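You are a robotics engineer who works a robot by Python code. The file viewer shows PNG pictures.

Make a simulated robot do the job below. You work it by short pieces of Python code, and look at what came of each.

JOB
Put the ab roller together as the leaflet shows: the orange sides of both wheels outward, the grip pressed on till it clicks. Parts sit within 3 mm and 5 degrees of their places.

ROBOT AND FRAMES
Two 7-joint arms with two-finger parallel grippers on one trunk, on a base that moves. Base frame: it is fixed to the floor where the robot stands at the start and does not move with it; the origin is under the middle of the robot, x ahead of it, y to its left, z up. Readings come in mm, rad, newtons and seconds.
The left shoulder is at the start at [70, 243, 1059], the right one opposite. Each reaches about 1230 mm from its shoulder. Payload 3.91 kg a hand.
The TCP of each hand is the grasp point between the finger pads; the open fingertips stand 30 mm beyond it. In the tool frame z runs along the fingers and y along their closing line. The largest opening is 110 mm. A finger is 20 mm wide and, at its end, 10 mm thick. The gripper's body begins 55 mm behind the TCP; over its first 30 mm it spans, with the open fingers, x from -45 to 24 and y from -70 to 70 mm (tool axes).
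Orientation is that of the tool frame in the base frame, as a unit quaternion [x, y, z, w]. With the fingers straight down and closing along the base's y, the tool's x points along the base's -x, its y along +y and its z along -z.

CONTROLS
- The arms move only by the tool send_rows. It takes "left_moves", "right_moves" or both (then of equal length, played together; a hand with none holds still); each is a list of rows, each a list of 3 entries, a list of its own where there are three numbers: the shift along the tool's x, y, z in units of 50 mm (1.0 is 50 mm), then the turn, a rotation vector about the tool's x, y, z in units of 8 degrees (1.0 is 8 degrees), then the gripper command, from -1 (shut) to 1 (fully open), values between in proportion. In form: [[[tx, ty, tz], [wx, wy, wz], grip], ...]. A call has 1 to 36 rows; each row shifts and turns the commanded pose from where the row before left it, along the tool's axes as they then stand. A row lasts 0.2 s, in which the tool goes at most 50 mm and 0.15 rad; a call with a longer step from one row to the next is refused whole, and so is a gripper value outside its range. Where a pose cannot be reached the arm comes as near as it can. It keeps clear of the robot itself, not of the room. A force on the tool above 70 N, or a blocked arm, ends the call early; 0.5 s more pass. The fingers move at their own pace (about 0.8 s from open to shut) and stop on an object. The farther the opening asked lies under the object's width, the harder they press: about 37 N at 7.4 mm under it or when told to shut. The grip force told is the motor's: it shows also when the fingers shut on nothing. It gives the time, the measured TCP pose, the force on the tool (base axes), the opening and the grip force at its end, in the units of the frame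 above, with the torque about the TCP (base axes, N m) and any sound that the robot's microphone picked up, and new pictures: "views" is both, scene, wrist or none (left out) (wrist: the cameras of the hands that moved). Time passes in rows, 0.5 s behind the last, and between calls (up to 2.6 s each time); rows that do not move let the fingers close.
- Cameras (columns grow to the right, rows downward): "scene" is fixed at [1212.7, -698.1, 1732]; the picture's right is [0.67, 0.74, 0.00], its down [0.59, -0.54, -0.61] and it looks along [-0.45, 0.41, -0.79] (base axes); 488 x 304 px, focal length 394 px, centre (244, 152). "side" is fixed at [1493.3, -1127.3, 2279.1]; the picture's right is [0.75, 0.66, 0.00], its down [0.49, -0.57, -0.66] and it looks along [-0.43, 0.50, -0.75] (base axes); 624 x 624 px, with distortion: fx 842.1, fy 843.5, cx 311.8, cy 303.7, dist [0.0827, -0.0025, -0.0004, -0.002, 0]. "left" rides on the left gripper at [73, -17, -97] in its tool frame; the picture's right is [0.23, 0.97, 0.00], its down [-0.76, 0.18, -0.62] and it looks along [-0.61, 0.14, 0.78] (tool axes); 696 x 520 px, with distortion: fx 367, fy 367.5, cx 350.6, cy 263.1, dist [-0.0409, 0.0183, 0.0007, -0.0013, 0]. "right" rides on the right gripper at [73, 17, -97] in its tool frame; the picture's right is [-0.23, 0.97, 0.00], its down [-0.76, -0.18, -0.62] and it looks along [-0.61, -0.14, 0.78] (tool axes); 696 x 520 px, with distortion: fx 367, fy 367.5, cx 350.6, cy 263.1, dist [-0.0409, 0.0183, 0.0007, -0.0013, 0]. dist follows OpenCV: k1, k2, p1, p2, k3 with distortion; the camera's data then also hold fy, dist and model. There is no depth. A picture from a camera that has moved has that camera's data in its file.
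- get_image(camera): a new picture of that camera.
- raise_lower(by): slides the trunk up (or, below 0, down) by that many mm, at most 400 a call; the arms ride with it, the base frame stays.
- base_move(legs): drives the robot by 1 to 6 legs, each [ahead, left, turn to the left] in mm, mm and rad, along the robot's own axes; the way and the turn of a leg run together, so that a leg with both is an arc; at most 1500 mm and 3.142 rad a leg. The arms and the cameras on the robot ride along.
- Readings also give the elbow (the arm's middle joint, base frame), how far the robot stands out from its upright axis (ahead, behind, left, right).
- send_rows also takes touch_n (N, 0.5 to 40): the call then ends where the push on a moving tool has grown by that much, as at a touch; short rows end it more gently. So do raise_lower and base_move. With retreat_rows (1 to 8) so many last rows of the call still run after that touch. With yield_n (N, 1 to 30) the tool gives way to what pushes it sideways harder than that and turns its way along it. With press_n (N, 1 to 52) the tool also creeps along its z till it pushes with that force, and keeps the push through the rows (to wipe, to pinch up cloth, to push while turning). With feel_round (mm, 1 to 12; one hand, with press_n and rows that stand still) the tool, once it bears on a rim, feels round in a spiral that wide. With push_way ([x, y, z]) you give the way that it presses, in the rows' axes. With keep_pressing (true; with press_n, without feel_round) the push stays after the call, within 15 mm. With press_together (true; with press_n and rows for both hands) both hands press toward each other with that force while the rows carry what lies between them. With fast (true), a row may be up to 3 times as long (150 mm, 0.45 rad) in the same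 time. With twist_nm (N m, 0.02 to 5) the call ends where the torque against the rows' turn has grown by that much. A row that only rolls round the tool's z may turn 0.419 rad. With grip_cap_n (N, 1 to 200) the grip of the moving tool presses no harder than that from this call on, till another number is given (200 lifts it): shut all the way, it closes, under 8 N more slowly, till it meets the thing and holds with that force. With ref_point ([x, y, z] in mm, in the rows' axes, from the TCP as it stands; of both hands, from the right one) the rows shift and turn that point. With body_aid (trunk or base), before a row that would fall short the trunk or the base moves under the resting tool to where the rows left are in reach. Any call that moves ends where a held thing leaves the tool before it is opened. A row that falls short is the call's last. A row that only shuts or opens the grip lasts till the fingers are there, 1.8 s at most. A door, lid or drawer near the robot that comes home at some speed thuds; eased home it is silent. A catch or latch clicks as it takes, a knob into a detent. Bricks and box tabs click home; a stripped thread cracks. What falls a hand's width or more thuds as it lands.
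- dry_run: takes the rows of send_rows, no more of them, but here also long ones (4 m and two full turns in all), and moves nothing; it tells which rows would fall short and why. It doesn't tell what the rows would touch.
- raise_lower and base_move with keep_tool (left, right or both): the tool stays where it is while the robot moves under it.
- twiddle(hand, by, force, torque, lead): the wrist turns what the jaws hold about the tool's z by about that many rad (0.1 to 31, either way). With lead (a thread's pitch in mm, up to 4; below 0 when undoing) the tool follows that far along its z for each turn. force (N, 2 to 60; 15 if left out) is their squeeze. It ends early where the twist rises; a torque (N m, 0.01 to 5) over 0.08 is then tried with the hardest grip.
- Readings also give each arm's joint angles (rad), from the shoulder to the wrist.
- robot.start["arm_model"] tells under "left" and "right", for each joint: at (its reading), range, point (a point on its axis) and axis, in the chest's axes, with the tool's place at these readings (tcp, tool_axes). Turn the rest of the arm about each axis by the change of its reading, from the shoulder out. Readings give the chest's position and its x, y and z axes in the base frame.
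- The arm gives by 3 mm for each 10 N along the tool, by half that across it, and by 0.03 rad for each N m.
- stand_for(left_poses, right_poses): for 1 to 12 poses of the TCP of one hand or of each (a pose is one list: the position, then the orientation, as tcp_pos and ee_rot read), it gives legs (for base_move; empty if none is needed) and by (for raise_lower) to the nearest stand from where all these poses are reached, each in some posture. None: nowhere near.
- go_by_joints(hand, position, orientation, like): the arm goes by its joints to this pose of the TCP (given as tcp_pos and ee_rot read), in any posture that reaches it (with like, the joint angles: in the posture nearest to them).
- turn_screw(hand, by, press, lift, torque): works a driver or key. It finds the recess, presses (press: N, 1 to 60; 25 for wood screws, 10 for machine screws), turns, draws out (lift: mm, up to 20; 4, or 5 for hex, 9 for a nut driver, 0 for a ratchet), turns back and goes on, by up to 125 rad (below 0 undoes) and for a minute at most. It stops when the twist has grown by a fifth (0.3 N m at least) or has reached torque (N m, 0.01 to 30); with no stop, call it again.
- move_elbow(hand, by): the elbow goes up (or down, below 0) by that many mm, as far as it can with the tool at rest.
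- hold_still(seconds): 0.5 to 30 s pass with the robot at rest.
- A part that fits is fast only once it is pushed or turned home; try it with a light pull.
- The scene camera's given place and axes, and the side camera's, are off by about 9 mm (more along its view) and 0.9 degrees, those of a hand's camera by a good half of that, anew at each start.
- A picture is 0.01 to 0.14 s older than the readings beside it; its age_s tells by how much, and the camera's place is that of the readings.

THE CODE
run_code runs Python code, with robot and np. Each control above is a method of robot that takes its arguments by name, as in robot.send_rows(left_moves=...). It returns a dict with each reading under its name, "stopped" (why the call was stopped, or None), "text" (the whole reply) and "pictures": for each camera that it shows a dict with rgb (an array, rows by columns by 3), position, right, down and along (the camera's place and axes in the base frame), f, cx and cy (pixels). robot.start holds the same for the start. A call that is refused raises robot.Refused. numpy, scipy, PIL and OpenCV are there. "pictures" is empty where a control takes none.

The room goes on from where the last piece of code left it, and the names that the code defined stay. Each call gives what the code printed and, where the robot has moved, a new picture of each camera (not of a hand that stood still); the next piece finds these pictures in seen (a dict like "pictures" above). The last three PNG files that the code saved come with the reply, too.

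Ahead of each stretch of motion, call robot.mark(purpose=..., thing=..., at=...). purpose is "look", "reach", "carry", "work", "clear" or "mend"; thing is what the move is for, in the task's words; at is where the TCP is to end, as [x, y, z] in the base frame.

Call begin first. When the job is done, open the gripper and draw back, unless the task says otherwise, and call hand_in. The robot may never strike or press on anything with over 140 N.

Request:
begin()

```text
The code runs in /workdir/runs/start0.
time: 0.0
left_tcp_pos: [890.9, -43.5, 1102.3]
left_ee_rot: [0.001, 1.0, 0.001, -0.001]
left_ft_force: [0.1, 0.1, 0.2]
left_torque: [0.0, -0.03, 0.0]
left_gripper_width: 110.0
left_grasp_force: 0.2
left_joint angles: [1.7, 0.248, -1.306, 1.236, -1.55, 1.887, -2.135]
left_elbow: [598.7, 336.2, 1136.9]
right_tcp_pos: [512.3, -534.4, 1131.4]
right_ee_rot: [0.0, 1.0, 0.0, 0.0]
right_ft_force: [0.3, -1.0, 0.1]
right_torque: [0.0, -0.01, 0.03]
right_gripper_width: 109.9
right_grasp_force: 0.0
right_joint angles: [0.262, 1.95, 0.056, 2.1, 2.051, -1.651, 0.51]
right_elbow: [52.9, -743.9, 1265.7]
trunk travel left (down, up): [-504.0, 436.0]
robot x, y, heading: [-1.2, 0.9, -0.002]
stands out: [953.0, 270.0, 431.0, 844.0]
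chest position: [7.0, -3.2, 1062.7]
chest axes: [[1.0, 0.0, -0.0073], [0.0, 1.0, 0.003], [0.0073, -0.003, 1.0]]
at 0 s; pictures: scene, right, left, side
```

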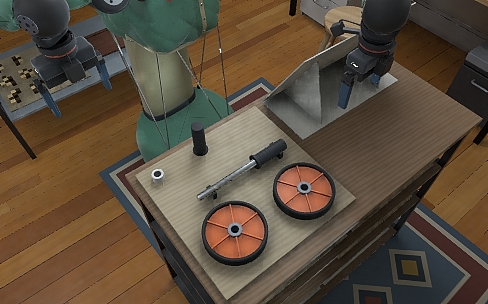

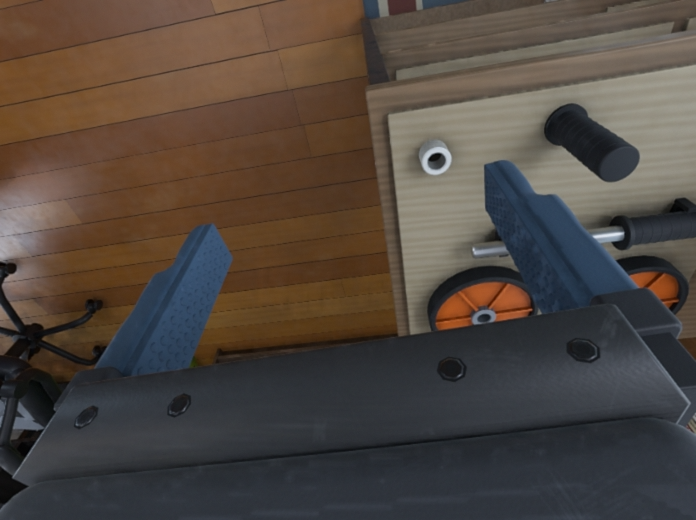

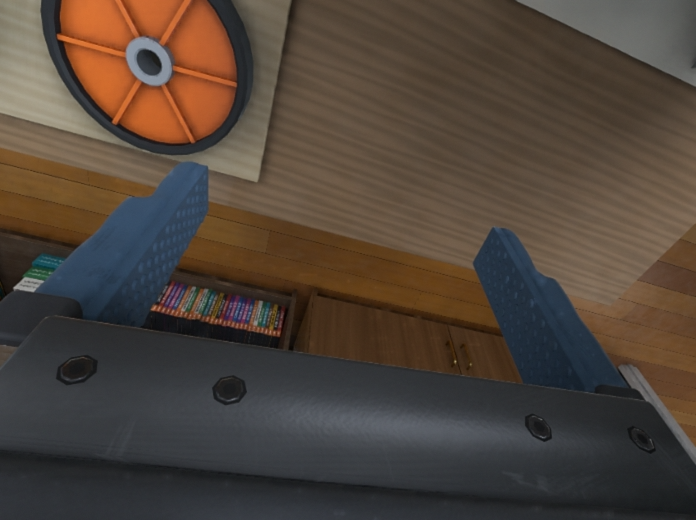

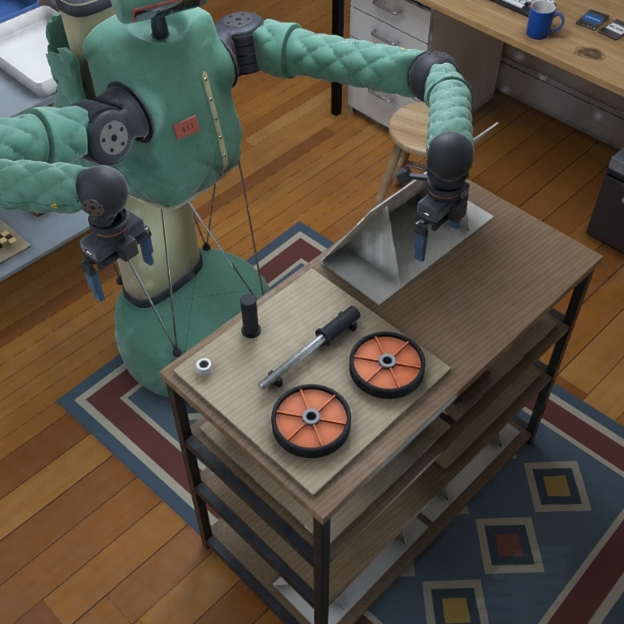

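```python
from PIL import Image
import cv2, json
S=robot.start
print(S.keys())
for k,v in S['pictures'].items():
    print(k,{a:b for a,b in v.items() if a!='rgb'}, v['rgb'].shape)
print(S['arm_model'])
def crop(im,box,s,name):
    a=Image.fromarray(im[box[1]:box[3],box[0]:box[2]])
    a=a.resize((int(a.width*s),int(a.height*s)),Image.BICUBIC); a.save(name)
P=S['pictures']
crop(P['side']['rgb'],(150,230,470,510),4,'a.png')
crop(P['scene']['rgb'],(120,20,420,304),4,'b.png')
crop(P['right']['rgb'],(360,60,696,360),3.5,'c.png')
```

```text
dict_keys(['stopped', 'text', 'time', 'left_tcp_pos', 'left_ee_rot', 'left_ft_force', 'left_torque', 'left_gripper_width', 'left_grasp_force', 'left_joint angles', 'left_elbow', 'right_tcp_pos', 'right_ee_rot', 'right_ft_force', 'right_torque', 'right_gripper_width', 'right_grasp_force', 'right_joint angles', 'right_elbow', 'trunk travel left (down, up)', 'robot x, y, heading', 'stands out', 'chest position', 'chest axes', 'pictures', 'arm_model'])
scene {'position': array([1212.7, -698.1, 1732. ]), 'right': array([0.6737, 0.7391, 0.    ]), 'down': array([ 0.587 , -0.5351, -0.6075]), 'along': array([-0.449 ,  0.4093, -0.7943]), 'f': 394.1, 'cx': 244.0, 'cy': 152.0, 'age_s': 0.103} (304, 488, 3)
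right {'position': array([ 439.1, -518.8, 1229.5]), 'right': array([2.266e-01, 9.739e-01, 3.000e-04]), 'down': array([ 0.7623, -0.1776,  0.6225]), 'along': array([ 0.6063, -0.1408, -0.7826]), 'f': 367.0, 'cx': 350.6, 'cy': 263.1, 'fy': 367.5, 'dist': array([-0.0409,  0.0183,  0.0007, -0.0013,  0.    ]), 'model': 'radial', 'age_s': 0.025} (520, 696, 3)
left {'position': array([ 817.7,  -61.9, 1199.9]), 'right': array([-0.2271,  0.9738,  0.0015]), 'down': array([0.7621, 0.1768, 0.6228]), 'along': array([ 0.6063,  0.1426, -0.7823]), 'f': 367.0, 'cx': 350.6, 'cy': 263.1, 'fy': 367.5, 'dist': array([-0.0409,  0.0183,  0.0007, -0.0013,  0.    ]), 'model': 'radial', 'age_s': 0.037} (520, 696, 3)
side {'position': array([ 1493.3, -1127.3,  2279.1]), 'right': array([0.7544, 0.6564, 0.    ]), 'down': array([ 0.4947, -0.5685, -0.6573]), 'along': array([-0.4315,  0.4958, -0.7536]), 'f': 842.1, 'cx': 311.8, 'cy': 303.7, 'fy': 843.5, 'dist': array([ 0.0827, -0.0025, -0.0004, -0.002 ,  0.    ]), 'model': 'radial', 'age_s': 0.102} (624, 624, 3)
{'left': {'at': [1.70065, 0.24749, -1.30638, 1.23569, -1.55073, 1.886, -2.13401], 'range': [[-1.15192, 2.96706], [-0.40143, 2.56563], [-2.56563, 2.56563], [0.03491, 2.51327], [-2.86234, 2.86234], [-2.00713, 2.00713], [-3.00197, 3.00197]], 'point': [[62.3, 159.1, -3.4], [62.3, 245.7, -3.6], [218.1, 285.5, 17.8], [589.1, 343.6, 78.6], [700.7, 235.5, 130.9], [871.6, -36.9, 239.9], [872.3, -37.1, 184.9]], 'axis': [[0.0, -1.0, 0.003], [-0.1367, 0.003, 0.9906], [-0.9605, -0.2453, -0.1318], [0.1953, -0.2563, -0.9467], [-0.5033, 0.8023, -0.3211], [0.8455, 0.5339, 0.0087], [-0.0136, 0.0052, 0.9999]], 'slides': [False, False, False, False, False, False, False], 'tcp': [874.1, -37.8, 49.9], 'tool_axes': [[-0.9999, 0.0, -0.0136], [0.0, 1.0, -0.0052], [0.0136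, -0.0052, -0.9999]]}, 'right': {'at': [0.26145, 1.95006, 0.05498, 2.09911, 2.04989, -1.65161, 0.50894], 'range': [[-1.15192, 2.96706], [-0.40143, 2.56563], [-2.56563, 2.56563], [0.03491, 2.51327], [-2.86234, 2.86234], [-2.00713, 2.00713], [-3.00197, 3.00197]], 'point': [[62.3, -152.7, -2.4], [62.3, -239.3, -2.2], [46.3, -389.8, 56.2], [44.4, -740.3, 204.1], [197.8, -692.0, 235.9], [492.9, -527.0, 266.5], [493.7, -527.3, 211.5]], 'axis': [[0.0, -1.0, 0.003], [-0.9641, -0.0008, -0.2655], [-0.0983, -0.9279, 0.3597], [-0.2993, 0.3723, 0.8785], [0.8693, 0.486, 0.0902], [0.4871, -0.8733, 0.0113], [0.0138, -0.0052, -0.9999]], 'slides': [False, False, False, False, False, False, False], 'tcp': [495.5, -528.0, 76.5], 'tool_axes': [[-0.9999, 0.0, -0.0138], [0.0001, 1.0, -0.0052], [0.0138, -0.0052, -0.9999]]}}
at 0 s; pictures: a.png, b.png, c.png
```

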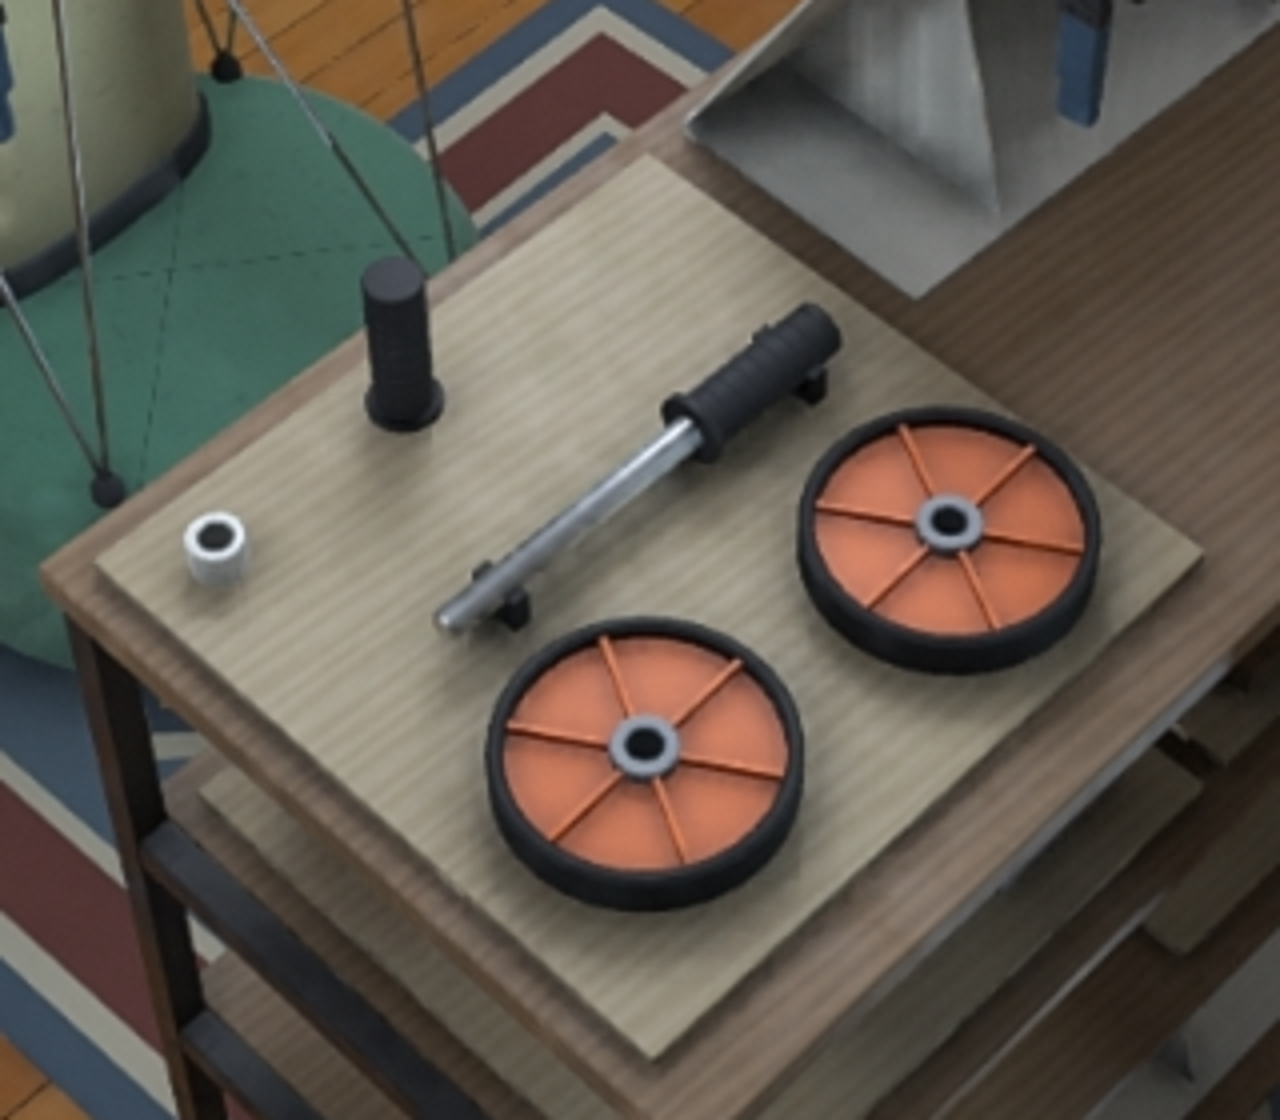

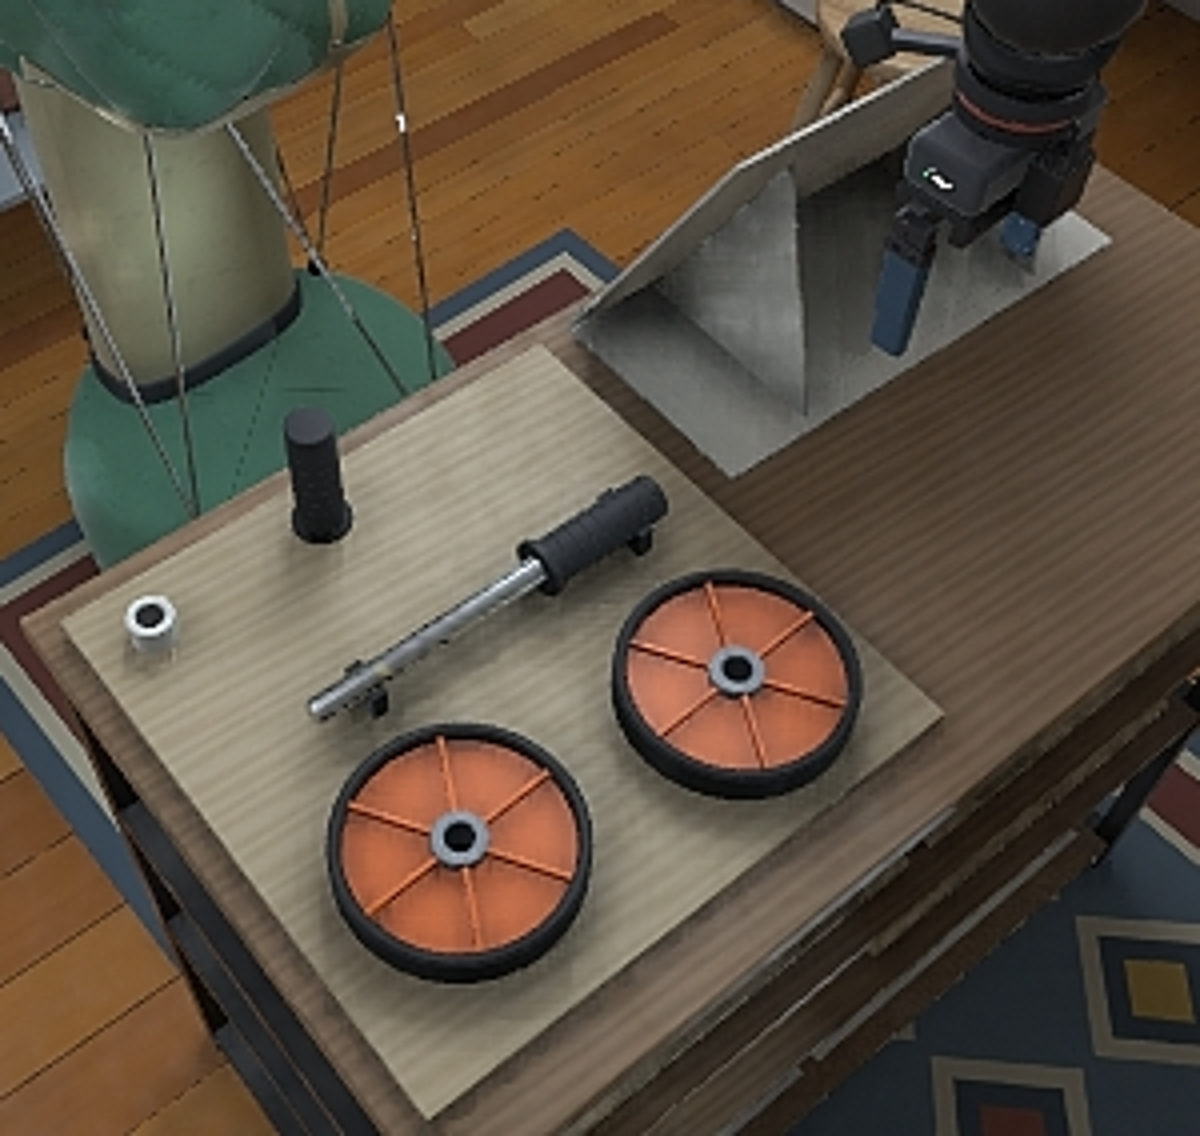

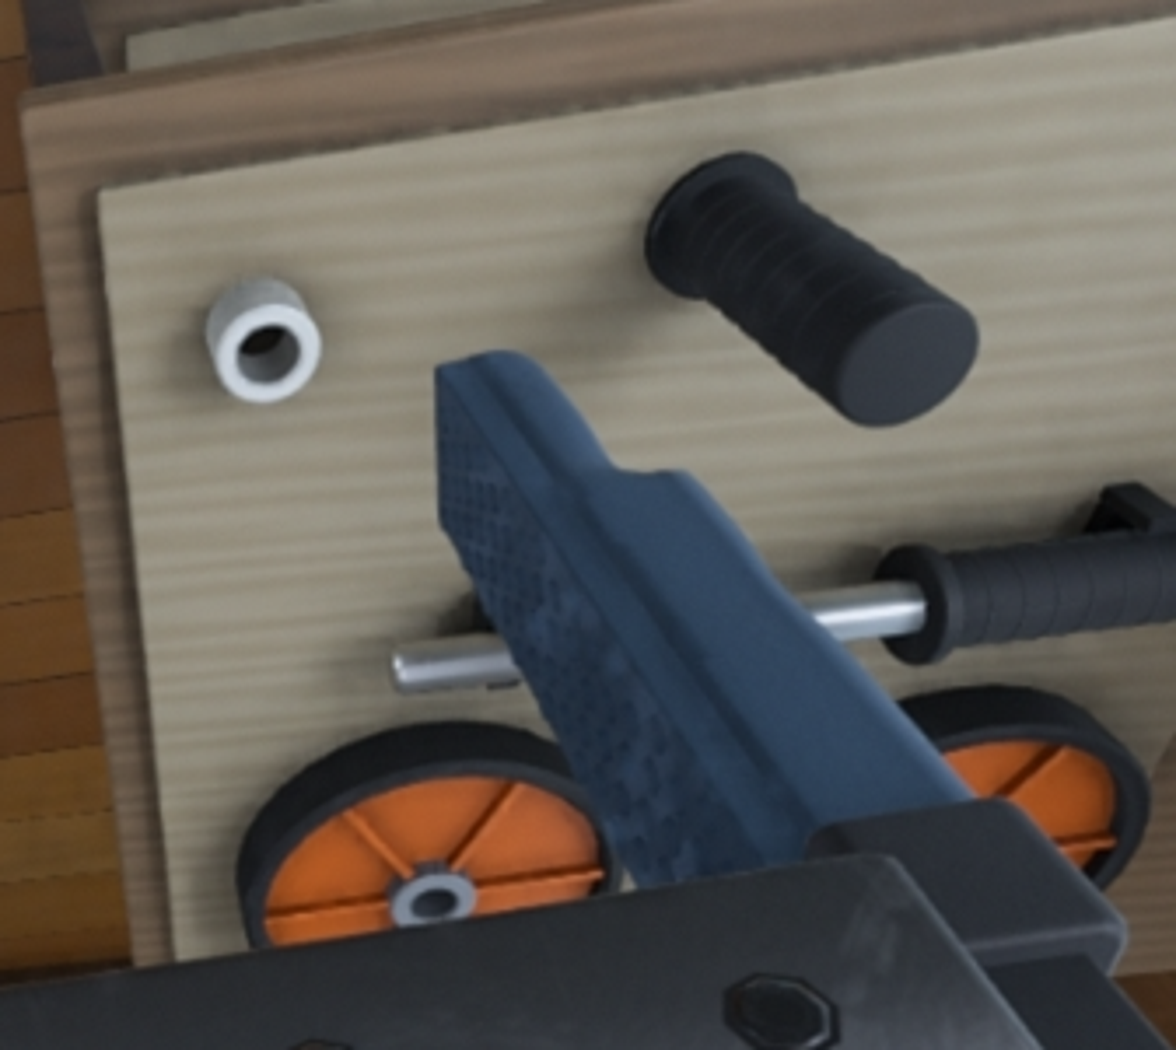

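```python
from scipy.spatial.transform import Rotation as Rot
from scipy.optimize import least_squares
np.set_printoptions(precision=2,suppress=True,linewidth=160)
def camR(c): return np.array([c['right'],c['down'],c['along']],float)
def camK(c): return np.array([[c['f'],0,c['cx']],[0,c.get('fy',c['f']),c['cy']],[0,0,1.]])
def camD(c): return np.array(c.get('dist',np.zeros(5)),float)
def proj(c,X,d=None):
    X=np.atleast_2d(X).astype(float); R=camR(c); p=np.array(c['position'],float)
    Y=(X-p)@R.T
    if d is not None:
        Y=(Y-d[:3])@Rot.from_rotvec(d[3:]).as_matrix()
    x=Y[:,0]/Y[:,2]; y=Y[:,1]/Y[:,2]; k=camD(c); r2=x*x+y*y
    g=1+k[0]*r2+k[1]*r2**2+k[4]*r2**3
    xd=x*g+2*k[2]*x*y+k[3]*(r2+2*x*x); yd=y*g+k[2]*(r2+2*y*y)+2*k[3]*x*y
    return np.c_[c['f']*xd+c['cx'],c.get('fy',c['f'])*yd+c['cy']]
def ray(c,uv,d=None):
    n=cv2.undistortPointsIter(np.array(uv,float).reshape(-1,1,2),camK(c),camD(c),None,None,(3,50,1e-9)).reshape(-1,2)
    v=np.c_[n,np.ones(len(n))]; R=camR(c); p=np.array(c['position'],float)
    if d is not None:
        v=v@Rot.from_rotvec(d[3:]).as_matrix().T; p=p+d[:3]@R
    v=v@R; v/=np.linalg.norm(v,axis=1)[:,None]
    return p,v
def onz(c,uv,z,d=None):
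    p,v=ray(c,uv,d); return p+v*((z-p[2])/v[:,2])[:,None]
sd=lambda u,v:(150+u/4-.5,230+v/4-.5)
sc=lambda u,v:(120+u/4-.5,20+v/4-.5)
rt=lambda u,v:(360+u/3.5-.5,60+v/3.5-.5)
obs={'A':{'side':sd(97,566),'scene':sc(62,626),'right':rt(100,189)},
'B':{'side':sd(647,153),'scene':sc(540,343)},
'C':{'side':sd(1203,549),'scene':sc(943,714),'left':(257,181)},
'D':{'side':sd(652,1056),'scene':sc(429,1117)},
'T':{'side':sd(40,568),'scene':sc(20,620),'right':rt(22,106)},
'sp':{'side':sd(215,536),'scene':sc(150,614),'right':rt(268,353)},
'grip':{'side':sd(393,279),'scene':sc(310,427),'right':rt(906,358)},
'tip':{'side':sd(446,622),'scene':sc(316,709),'right':rt(398,673)},
'w1':{'side':sd(644,744),'scene':sc(460,837),'right':rt(432,903)},
'w2':{'side':sd(949,521),'scene':sc(737,669),'left':(149,62)},
'fl':{'side':sd(688,432),'scene':sc(536,569),'right':rt(915,606)},
'st1':{'side':sd(917,297),'scene':sc(735,478)},
'st0':{'side':sd(688,128),'scene':sc(576,330)},
'st2':{'side':(493,216),'scene':sc(1111,240)},
}
cams=['scene','side','left','right']; names=list(obs)
def res(x):
    r=[]; D={c:x[6*i:6*i+6] for i,c in enumerate(cams)}
    for j,n in enumerate(names):
        X=x[24+3*j:27+3*j]
        for c,uv in obs[n].items(): r+=list((proj(P[c],X,D[c])[0]-uv)/0.6)
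    for c in cams:
        s=1 if c in('scene','side') else .55
        r+=list(D[c][:3]/(6*s))+list(D[c][3:]/(0.01*s))
    return np.array(r)
x0=np.r_[np.zeros(24),np.tile([700,-300,800.],len(names))]
o=least_squares(res,x0,x_scale='jac')
D0={c:o.x[6*i:6*i+6] for i,c in enumerate(cams)}
for c in cams: print(c,D0[c][:3],np.degrees(D0[c][3:]))
for j,n in enumerate(names): print(n,o.x[24+3*j:27+3*j])
print(o.cost)
crop(P['side']['rgb'],(300,90,540,330),5,'a.png')
crop(P['left']['rgb'],(20,0,320,220),4,'b.png')
```

```text
scene [-1.38 -4.28 11.96] [-0.26  0.12 -0.51]
side [ 0.14  4.38 -7.4 ] [0.1  0.07 0.18]
left [-0.45 -0.03 -0.55] [ 0.01 -0.04 -0.  ]
right [0.76 1.42 0.03] [-0.09 -0.14 -0.09]
A [ 564.56 -507.19  824.78]
B [588.79 -85.12 827.21]
C [1011.73 -120.3   837.14]
D [ 982.81 -536.23  832.16]
T [ 537.42 -525.51  818.26]
sp [ 615.73 -465.51  853.67]
grip [ 614.48 -322.05  932.95]
tip [ 748.14 -429.54  856.52]
w1 [ 875.47 -418.6   856.61]
w2 [ 908.97 -211.14  864.51]
fl [ 759.96 -248.01  855.12]
st1 [781.09 -69.39 825.72]
st0 [573.17 -28.7  792.99]
st2 [828.09 326.02 849.27]
9.028331899782037
at 0 s; pictures: a.png, b.png
```

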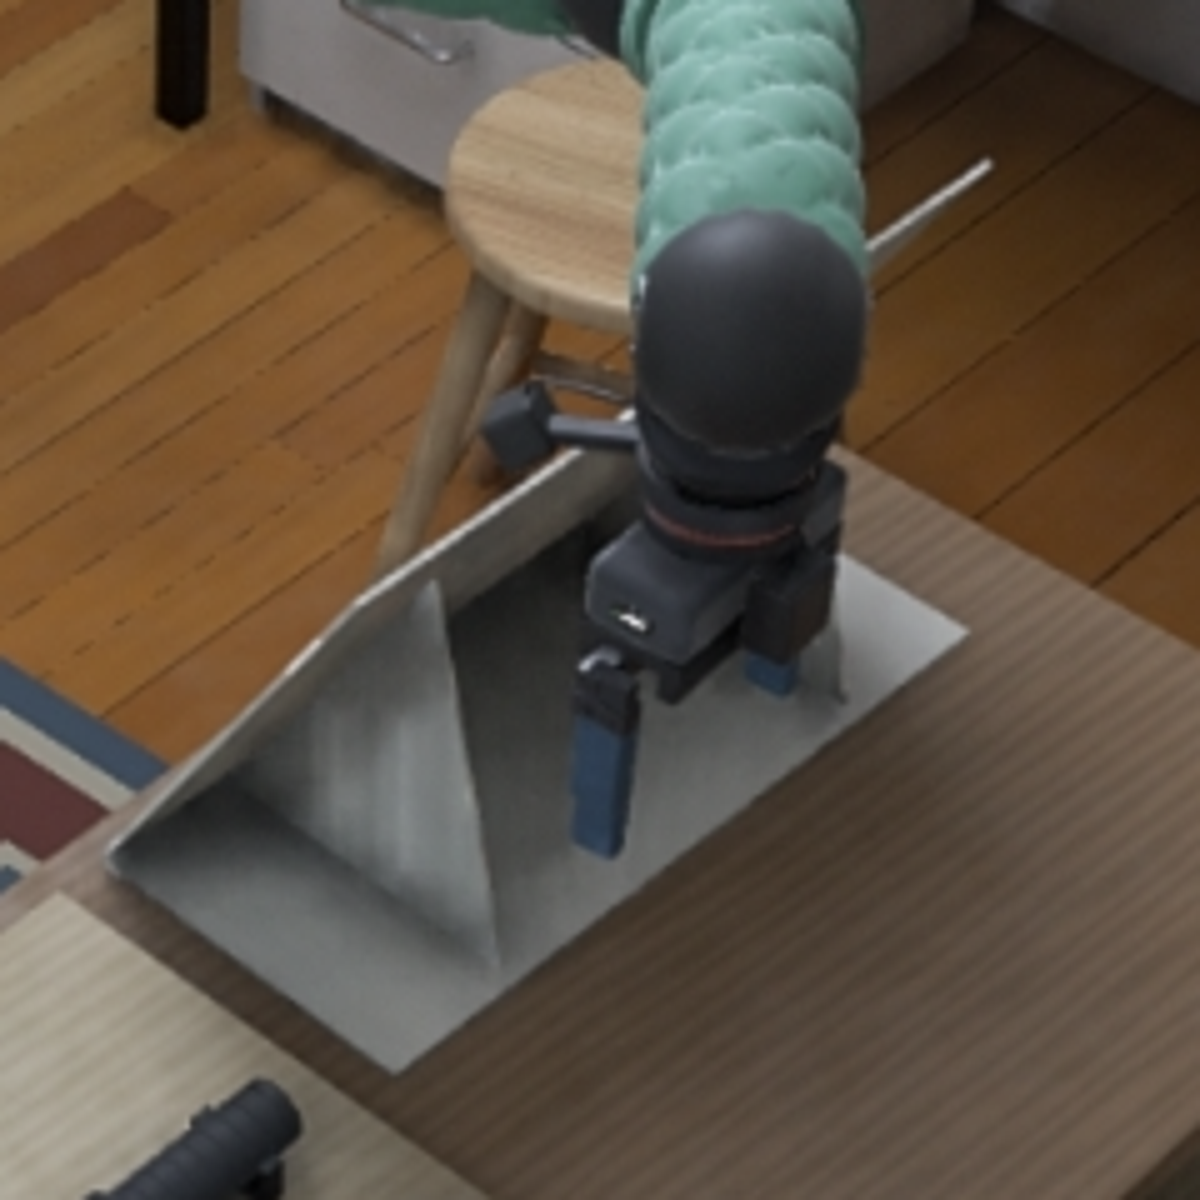

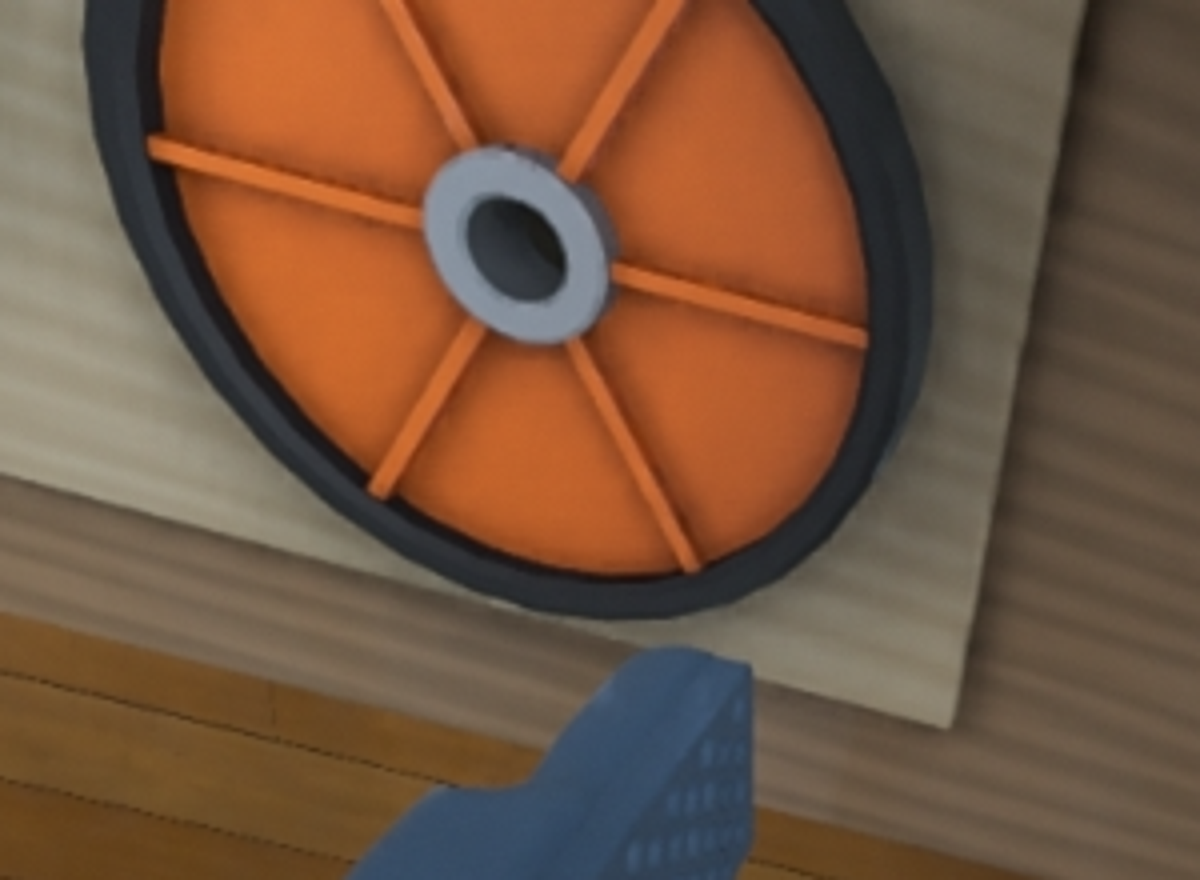

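```python
def tri(lst):
    A=np.zeros((3,3));b=np.zeros(3)
    for c,uv,d in lst:
        p,v=ray(c,uv,d);v=v[0];M=np.eye(3)-np.outer(v,v);A+=M;b+=M@p
    return np.linalg.solve(A,b)
print(tri([(P['side'],(371,209.5),D0['side']),(P['scene'],sc(740,165),D0['scene'])]))
b0=onz(P['side'],sd(688,132),824,D0['side'])[0]; b1=onz(P['side'],sd(917,297),824,D0['side'])[0]; b2=onz(P['side'],(493,216),824,D0['side'])[0]
print(b0,b1,b2)
for z in (1000,1030,1060,1090,1120):
    print(z,onz(P['side'],[(371,209.5),(497.5,122)],z,D0['side']).ravel(),onz(P['scene'],sc(740,165),z,D0['scene']))
ims={c:[robot.get_image(camera=c) for i in range(6)] for c in cams}
print(ims['left'][0].keys())
AV={c:np.mean([r['pictures'][c]['rgb'] for r in ims[c]],0).astype(np.uint8) for c in cams}
def gam(im,g=0.6): return (255*(im/255.)**g).astype(np.uint8)
crop(gam(AV['right']),(420,250,550,340),9,'a.png')
crop(gam(AV['left']),(110,20,270,130),8,'b.png')
crop(gam(AV['side']),(260,370,365,470),10,'c.png')
```

```text
[ 736.78  -64.53 1086.87]
[594.59 -54.49 824.  ] [779.55 -68.59 824.  ] [816.94 351.05 824.  ]
1000 [ 681.14   12.79 1000.    721.88  465.   1000.  ] [[ 673.44   21.29 1000.  ]]
1030 [ 700.28  -14.04 1030.    740.06  427.59 1030.  ] [[ 695.39   -8.22 1030.  ]]
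1060 [ 719.41  -40.86 1060.    758.24  390.18 1060.  ] [[ 717.33  -37.73 1060.  ]]
1090 [ 738.55  -67.69 1090.    776.43  352.77 1090.  ] [[ 739.28  -67.24 1090.  ]]
1120 [ 757.69  -94.51 1120.    794.61  315.37 1120.  ] [[ 761.23  -96.75 1120.  ]]
dict_keys(['stopped', 'text', 'taken', 'pictures'])
at 0 s; pictures: a.png, b.png, c.png
```

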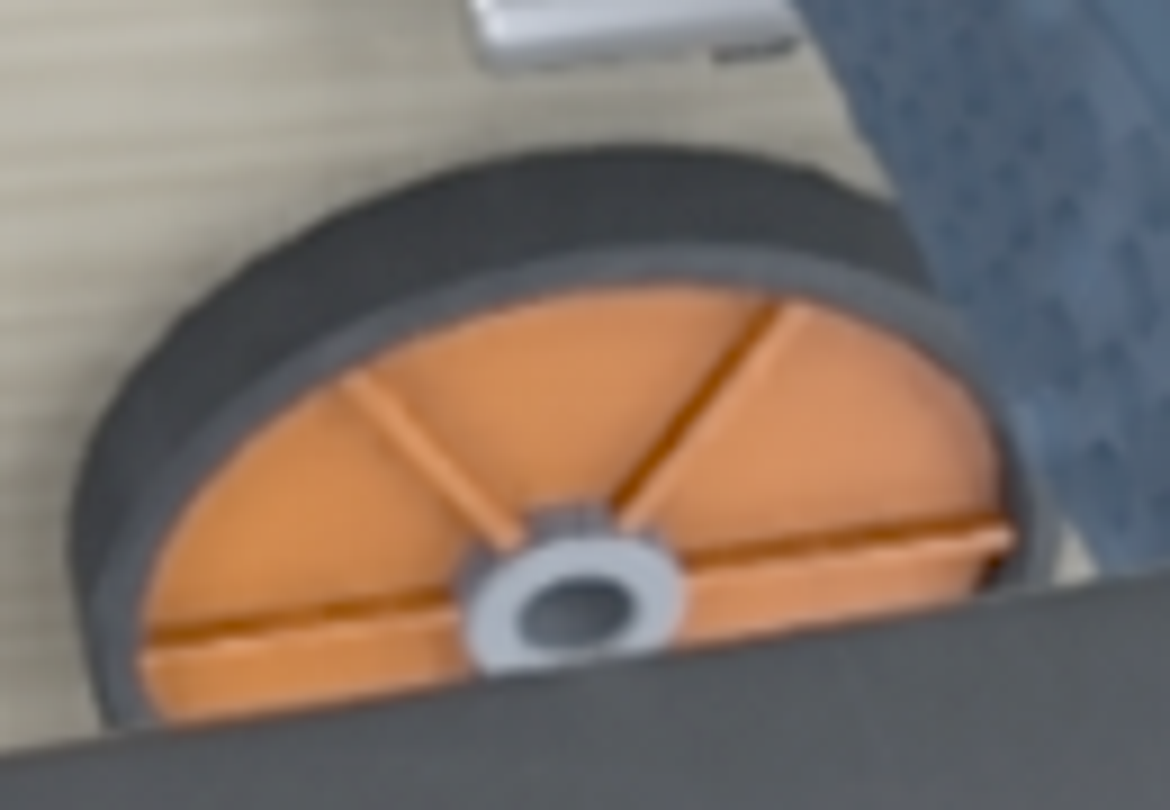

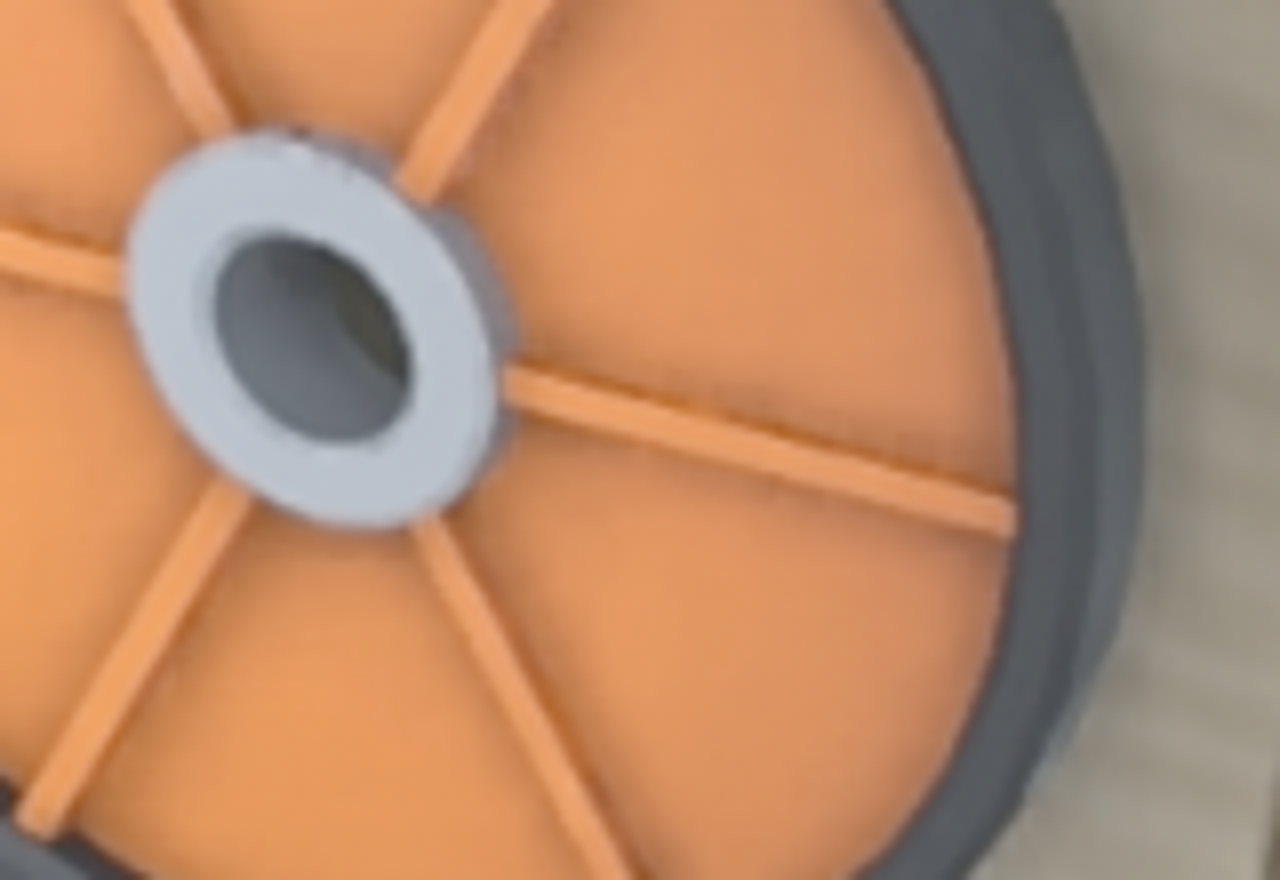

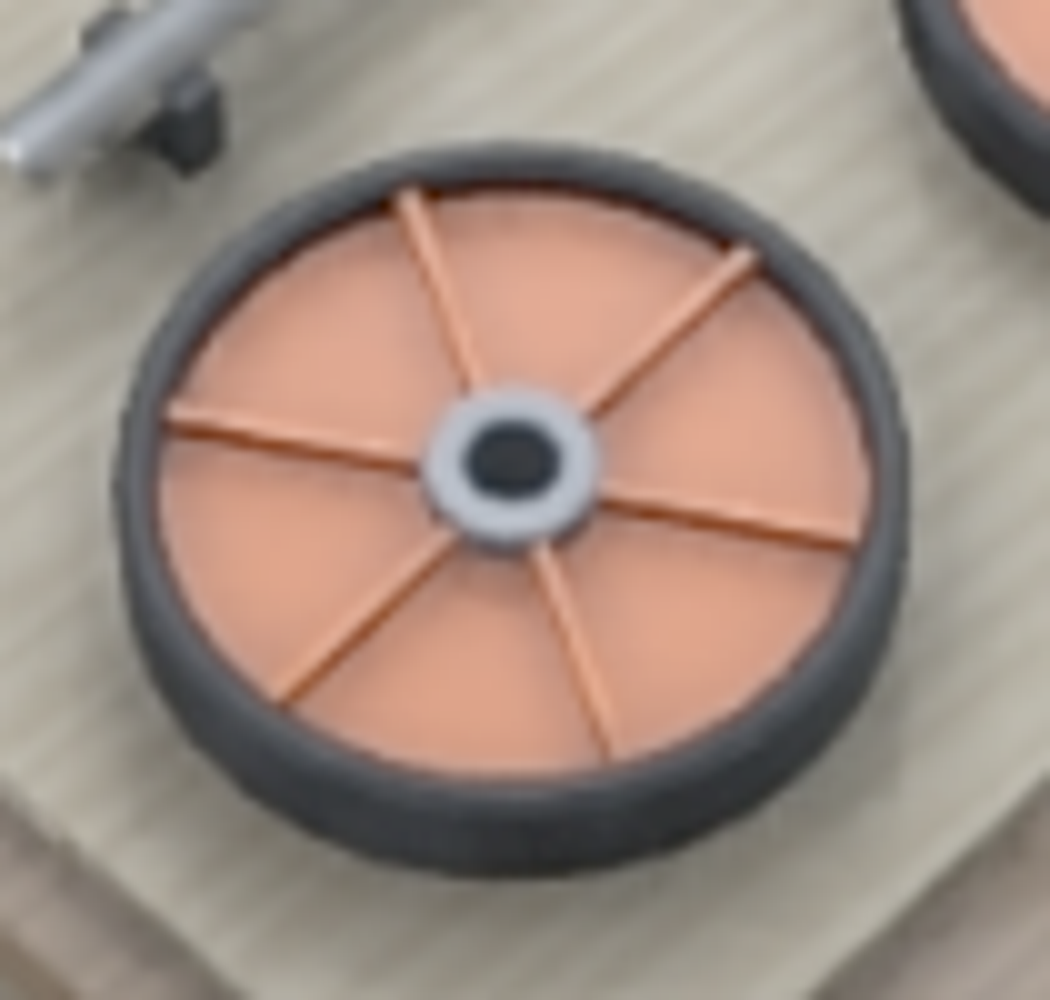

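```python
from scipy.spatial.transform import Slerp
from scipy.interpolate import PchipInterpolator
ST=dict(S)
def upd(r):
    for k,v in r.items():
        if k!='pictures': ST[k]=v
    return r
def pose(h): return np.array(ST[h+'_tcp_pos'],float),Rot.from_quat(ST[h+'_ee_rot'])
def unit(v): v=np.array(v,float); return v/np.linalg.norm(v)
def RZX(z,x):
    z=unit(z); x=np.array(x,float); x=unit(x-z*(x@z)); return Rot.from_matrix(np.c_[x,np.cross(z,x),z])
def rv(ax,deg): return Rot.from_rotvec(unit(ax)*np.radians(deg))
DOWN=Rot.from_quat([0,1,0,0]); EX,EY,EZ=np.eye(3)
G=lambda w: float(np.clip(w/55.-1,-1,1))
def path(wps,n=None,step=42,astep=0.13,smooth=0.25,ease=True):
    # wps: [(p,R,grip)], rounded corners; returns n poses after the first
    ps=np.array([w[0] for w in wps],float); Rs=Rot.concatenate([w[1] for w in wps]); gs=np.array([w[2] for w in wps],float)
    d=[max(np.linalg.norm(ps[i+1]-ps[i])/step,(Rs[i].inv()*Rs[i+1]).magnitude()/astep,1e-3) for i in range(len(ps)-1)]
    s=np.r_[0,np.cumsum(d)]; L=s[-1]
    if n is None: n=int(np.ceil(L+(1 if ease else 0)))
    w=np.ones(n)
    if ease and n>2: w[0]=w[-1]=0.5
    t=np.cumsum(w)/w.sum()*L; t[-1]=L
    sl=Slerp(s,Rs); out=[]
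    for ti in t:
        hw=min(ti,L-ti,smooth*8)
        tt=np.clip(np.linspace(ti-hw,ti+hw,9),0,L)
        p=np.array([np.interp(tt,s,ps[:,k]).mean() for k in range(3)])
        out.append((p,sl(tt).mean(),float(np.interp(ti,s,gs))))
    return out
def torows(start,poses):
    p,R=start[:2]; rows=[]
    for q,Q,g in poses:
        rows.append([[float(a) for a in R.inv().apply(q-p)/50],[float(a) for a in (R.inv()*Q).as_rotvec()/np.radians(8)],float(g)]); p,R=q,Q
    return rows
AM=S['arm_model']
def fk(h,q,chest=None):
    m=AM[h]; R=np.eye(3); t=np.zeros(3); pts=[];axs=[]
    for i in range(7):
        a=unit(m['axis'][i]); p=np.array(m['point'][i]); pts.append(R@p+t); axs.append(R@a)
        Ri=Rot.from_rotvec(a*(q[i]-m['at'][i])).as_matrix()
        t=t+R@(p-Ri@p); R=R@Ri
    tcp=R@np.array(m['tcp'])+t; T=R@np.array(m['tool_axes']).T
    cp=np.array(ST['chest position']) if chest is None else np.array(chest); C=np.array(ST['chest axes']).T
    return C@tcp+cp,C@T,np.array(pts)@C.T+cp,np.array(axs)@C.T
for h in('left','right'):
    a,b,c,_=fk(h,ST[h+'_joint angles']); print(h,a,pose(h)[0],'\n',c)
p,R=pose('left')
Rl=rv(EY,-25)*DOWN
W=[(p,R,1),(np.array([800,-60,1200.]),rv(EY,-5)*DOWN,1),(np.array([660,-20,1215.]),rv(EY,-15)*DOWN,1),(np.array([492,70,1193.]),Rl,1)]
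pl=path(W); print(len(pl))
r=robot.dry_run(left_moves=torows((p,R),pl)); print(r)
def handcam(h,p,R):
    c=dict(P[h]); R0=Rot.from_quat(S[h+'_ee_rot']); p0=np.array(S[h+'_tcp_pos'])
    c['position']=p+R.apply(R0.inv().apply(P[h]['position']-p0))
    for k in('right','down','along'): c[k]=(R*R0.inv()).apply(P[h][k])
    return c
LEAF=np.array([[595,-54,824],[632,365,824],[776,353,1090],[738,-67,1090.]])
print(proj(handcam('left',W[-1][0],Rl),LEAF))
for h in('left','right'): print(Rot.from_quat(S[h+'_ee_rot']).inv().apply(P[h]['position']-S[h+'_tcp_pos']))
```

```text
left [ 881.3   -40.75 1105.77] [ 890.9  -43.5 1102.3] 
 [[  69.28  155.91 1059.32]
 [  69.27  242.51 1059.38]
 [ 225.22  282.33 1079.66]
 [ 596.67  340.44 1137.69]
 [ 708.7   232.22 1188.84]
 [ 880.49  -40.44 1295.8 ]
 [ 880.7   -40.47 1240.79]]
right [ 502.84 -530.7  1134.46] [ 512.3 -534.4 1131.4] 
 [[  69.28 -155.89 1059.39]
 [  69.28 -242.49 1059.33]
 [  53.68 -393.17 1117.38]
 [  52.77 -744.11 1264.25]
 [ 206.31 -695.72 1295.24]
 [ 501.41 -530.46 1324.48]
 [ 501.87 -530.54 1269.47]]
13
{'stopped': None, 'text': 'every row is in reach', 'every row is in reach': '', 'pictures': {}}
[[246.47 -41.27]
 [583.33  92.21]
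 [530.14 325.22]
 [178.62 250.22]]
[ 73.36 -18.35 -97.49]
[ 73.2  15.6 -98.1]
at 0 s; pictures: scene, side
```

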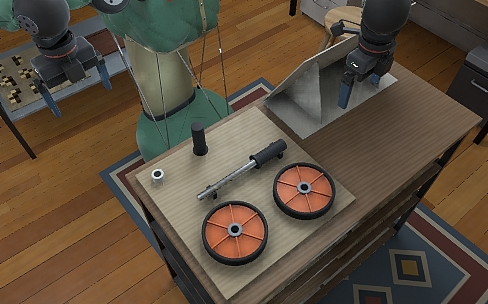

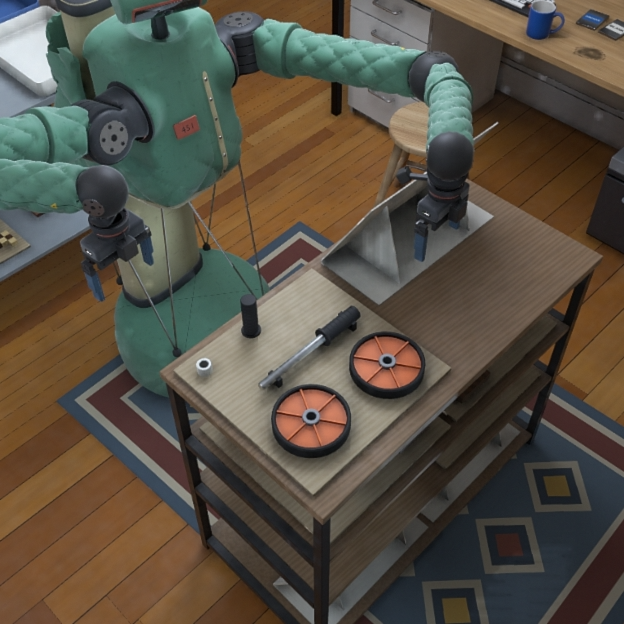

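```python
print('leg',onz(P['scene'],(33,157),0,D0['scene']))
for z in (0,300,500,750): print(z,onz(P['side'],[(88,232),(0,278)],z,D0['side']).ravel(),onz(P['scene'],[(0,120),(122,68)],z,D0['scene']).ravel())
print('base',onz(P['side'],[(160,392),(118,340),(268,290)],30,D0['side']))
print('table leg',onz(P['side'],[(205,545)],0,D0['side']))
for pp,tilt,yaw in [((492,70,1193),18,0),((470,70,1240),18,-8),((470,120,1240),18,-13),((480,40,1260),15,0),((480,0,1260),15,10),((480,-50,1260),15,20)]:
    Rl=rv(EZ,yaw)*rv(EY,-tilt)*DOWN
    print(pp,tilt,yaw,proj(handcam('left',np.array(pp),Rl),LEAF).ravel())
crop(gam(AV['side'],.8),(0,0,320,420),3,'a.png')
crop(gam(AV['scene'],.8),(0,0,240,220),4,'b.png')
```

```text
leg [[-494.35 -683.46    0.  ]]
0 [-703.65   89.45    0.   -753.06 -273.89    0.  ] [-877.64 -711.3     0.   -800.55   58.2     0.  ]
300 [-414.09  -71.32  300.   -457.   -386.89  300.  ] [-515.65 -707.93  300.   -451.97  -72.25  300.  ]
500 [-221.05 -178.5   500.   -259.63 -462.23  500.  ] [-274.33 -705.69  500.   -219.59 -159.22  500.  ]
750 [  20.26 -312.47  750.    -12.91 -556.39  750.  ] [  27.32 -702.88  750.     70.89 -267.93  750.  ]
base [[  83.57 -252.97   30.  ]
 [-184.84 -199.48   30.  ]
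 [  45.23  302.54   30.  ]]
table leg [[ 558.68 -516.51    0.  ]]
(492, 70, 1193) 18 0 [244.89  11.86 561.73 129.06 528.18 354.8  171.35 282.09]
(470, 70, 1240) 18 -8 [269.1   32.14 575.54  99.11 558.11 318.75 225.37 269.34]
(470, 120, 1240) 18 -13 [240.5   40.87 558.43  80.46 548.89 309.53 206.41 273.94]
(480, 40, 1260) 15 0 [280.24  26.85 553.81 128.64 531.29 326.88 218.08 255.14]
(480, 0, 1260) 15 10 [297.4   21.79 534.36 161.3  498.41 341.78 213.66 246.13]
(480, -50, 1260) 15 20 [320.53  30.43 512.82 193.11 467.07 355.86 219.43 243.98]
at 0 s; pictures: a.png, b.png
```

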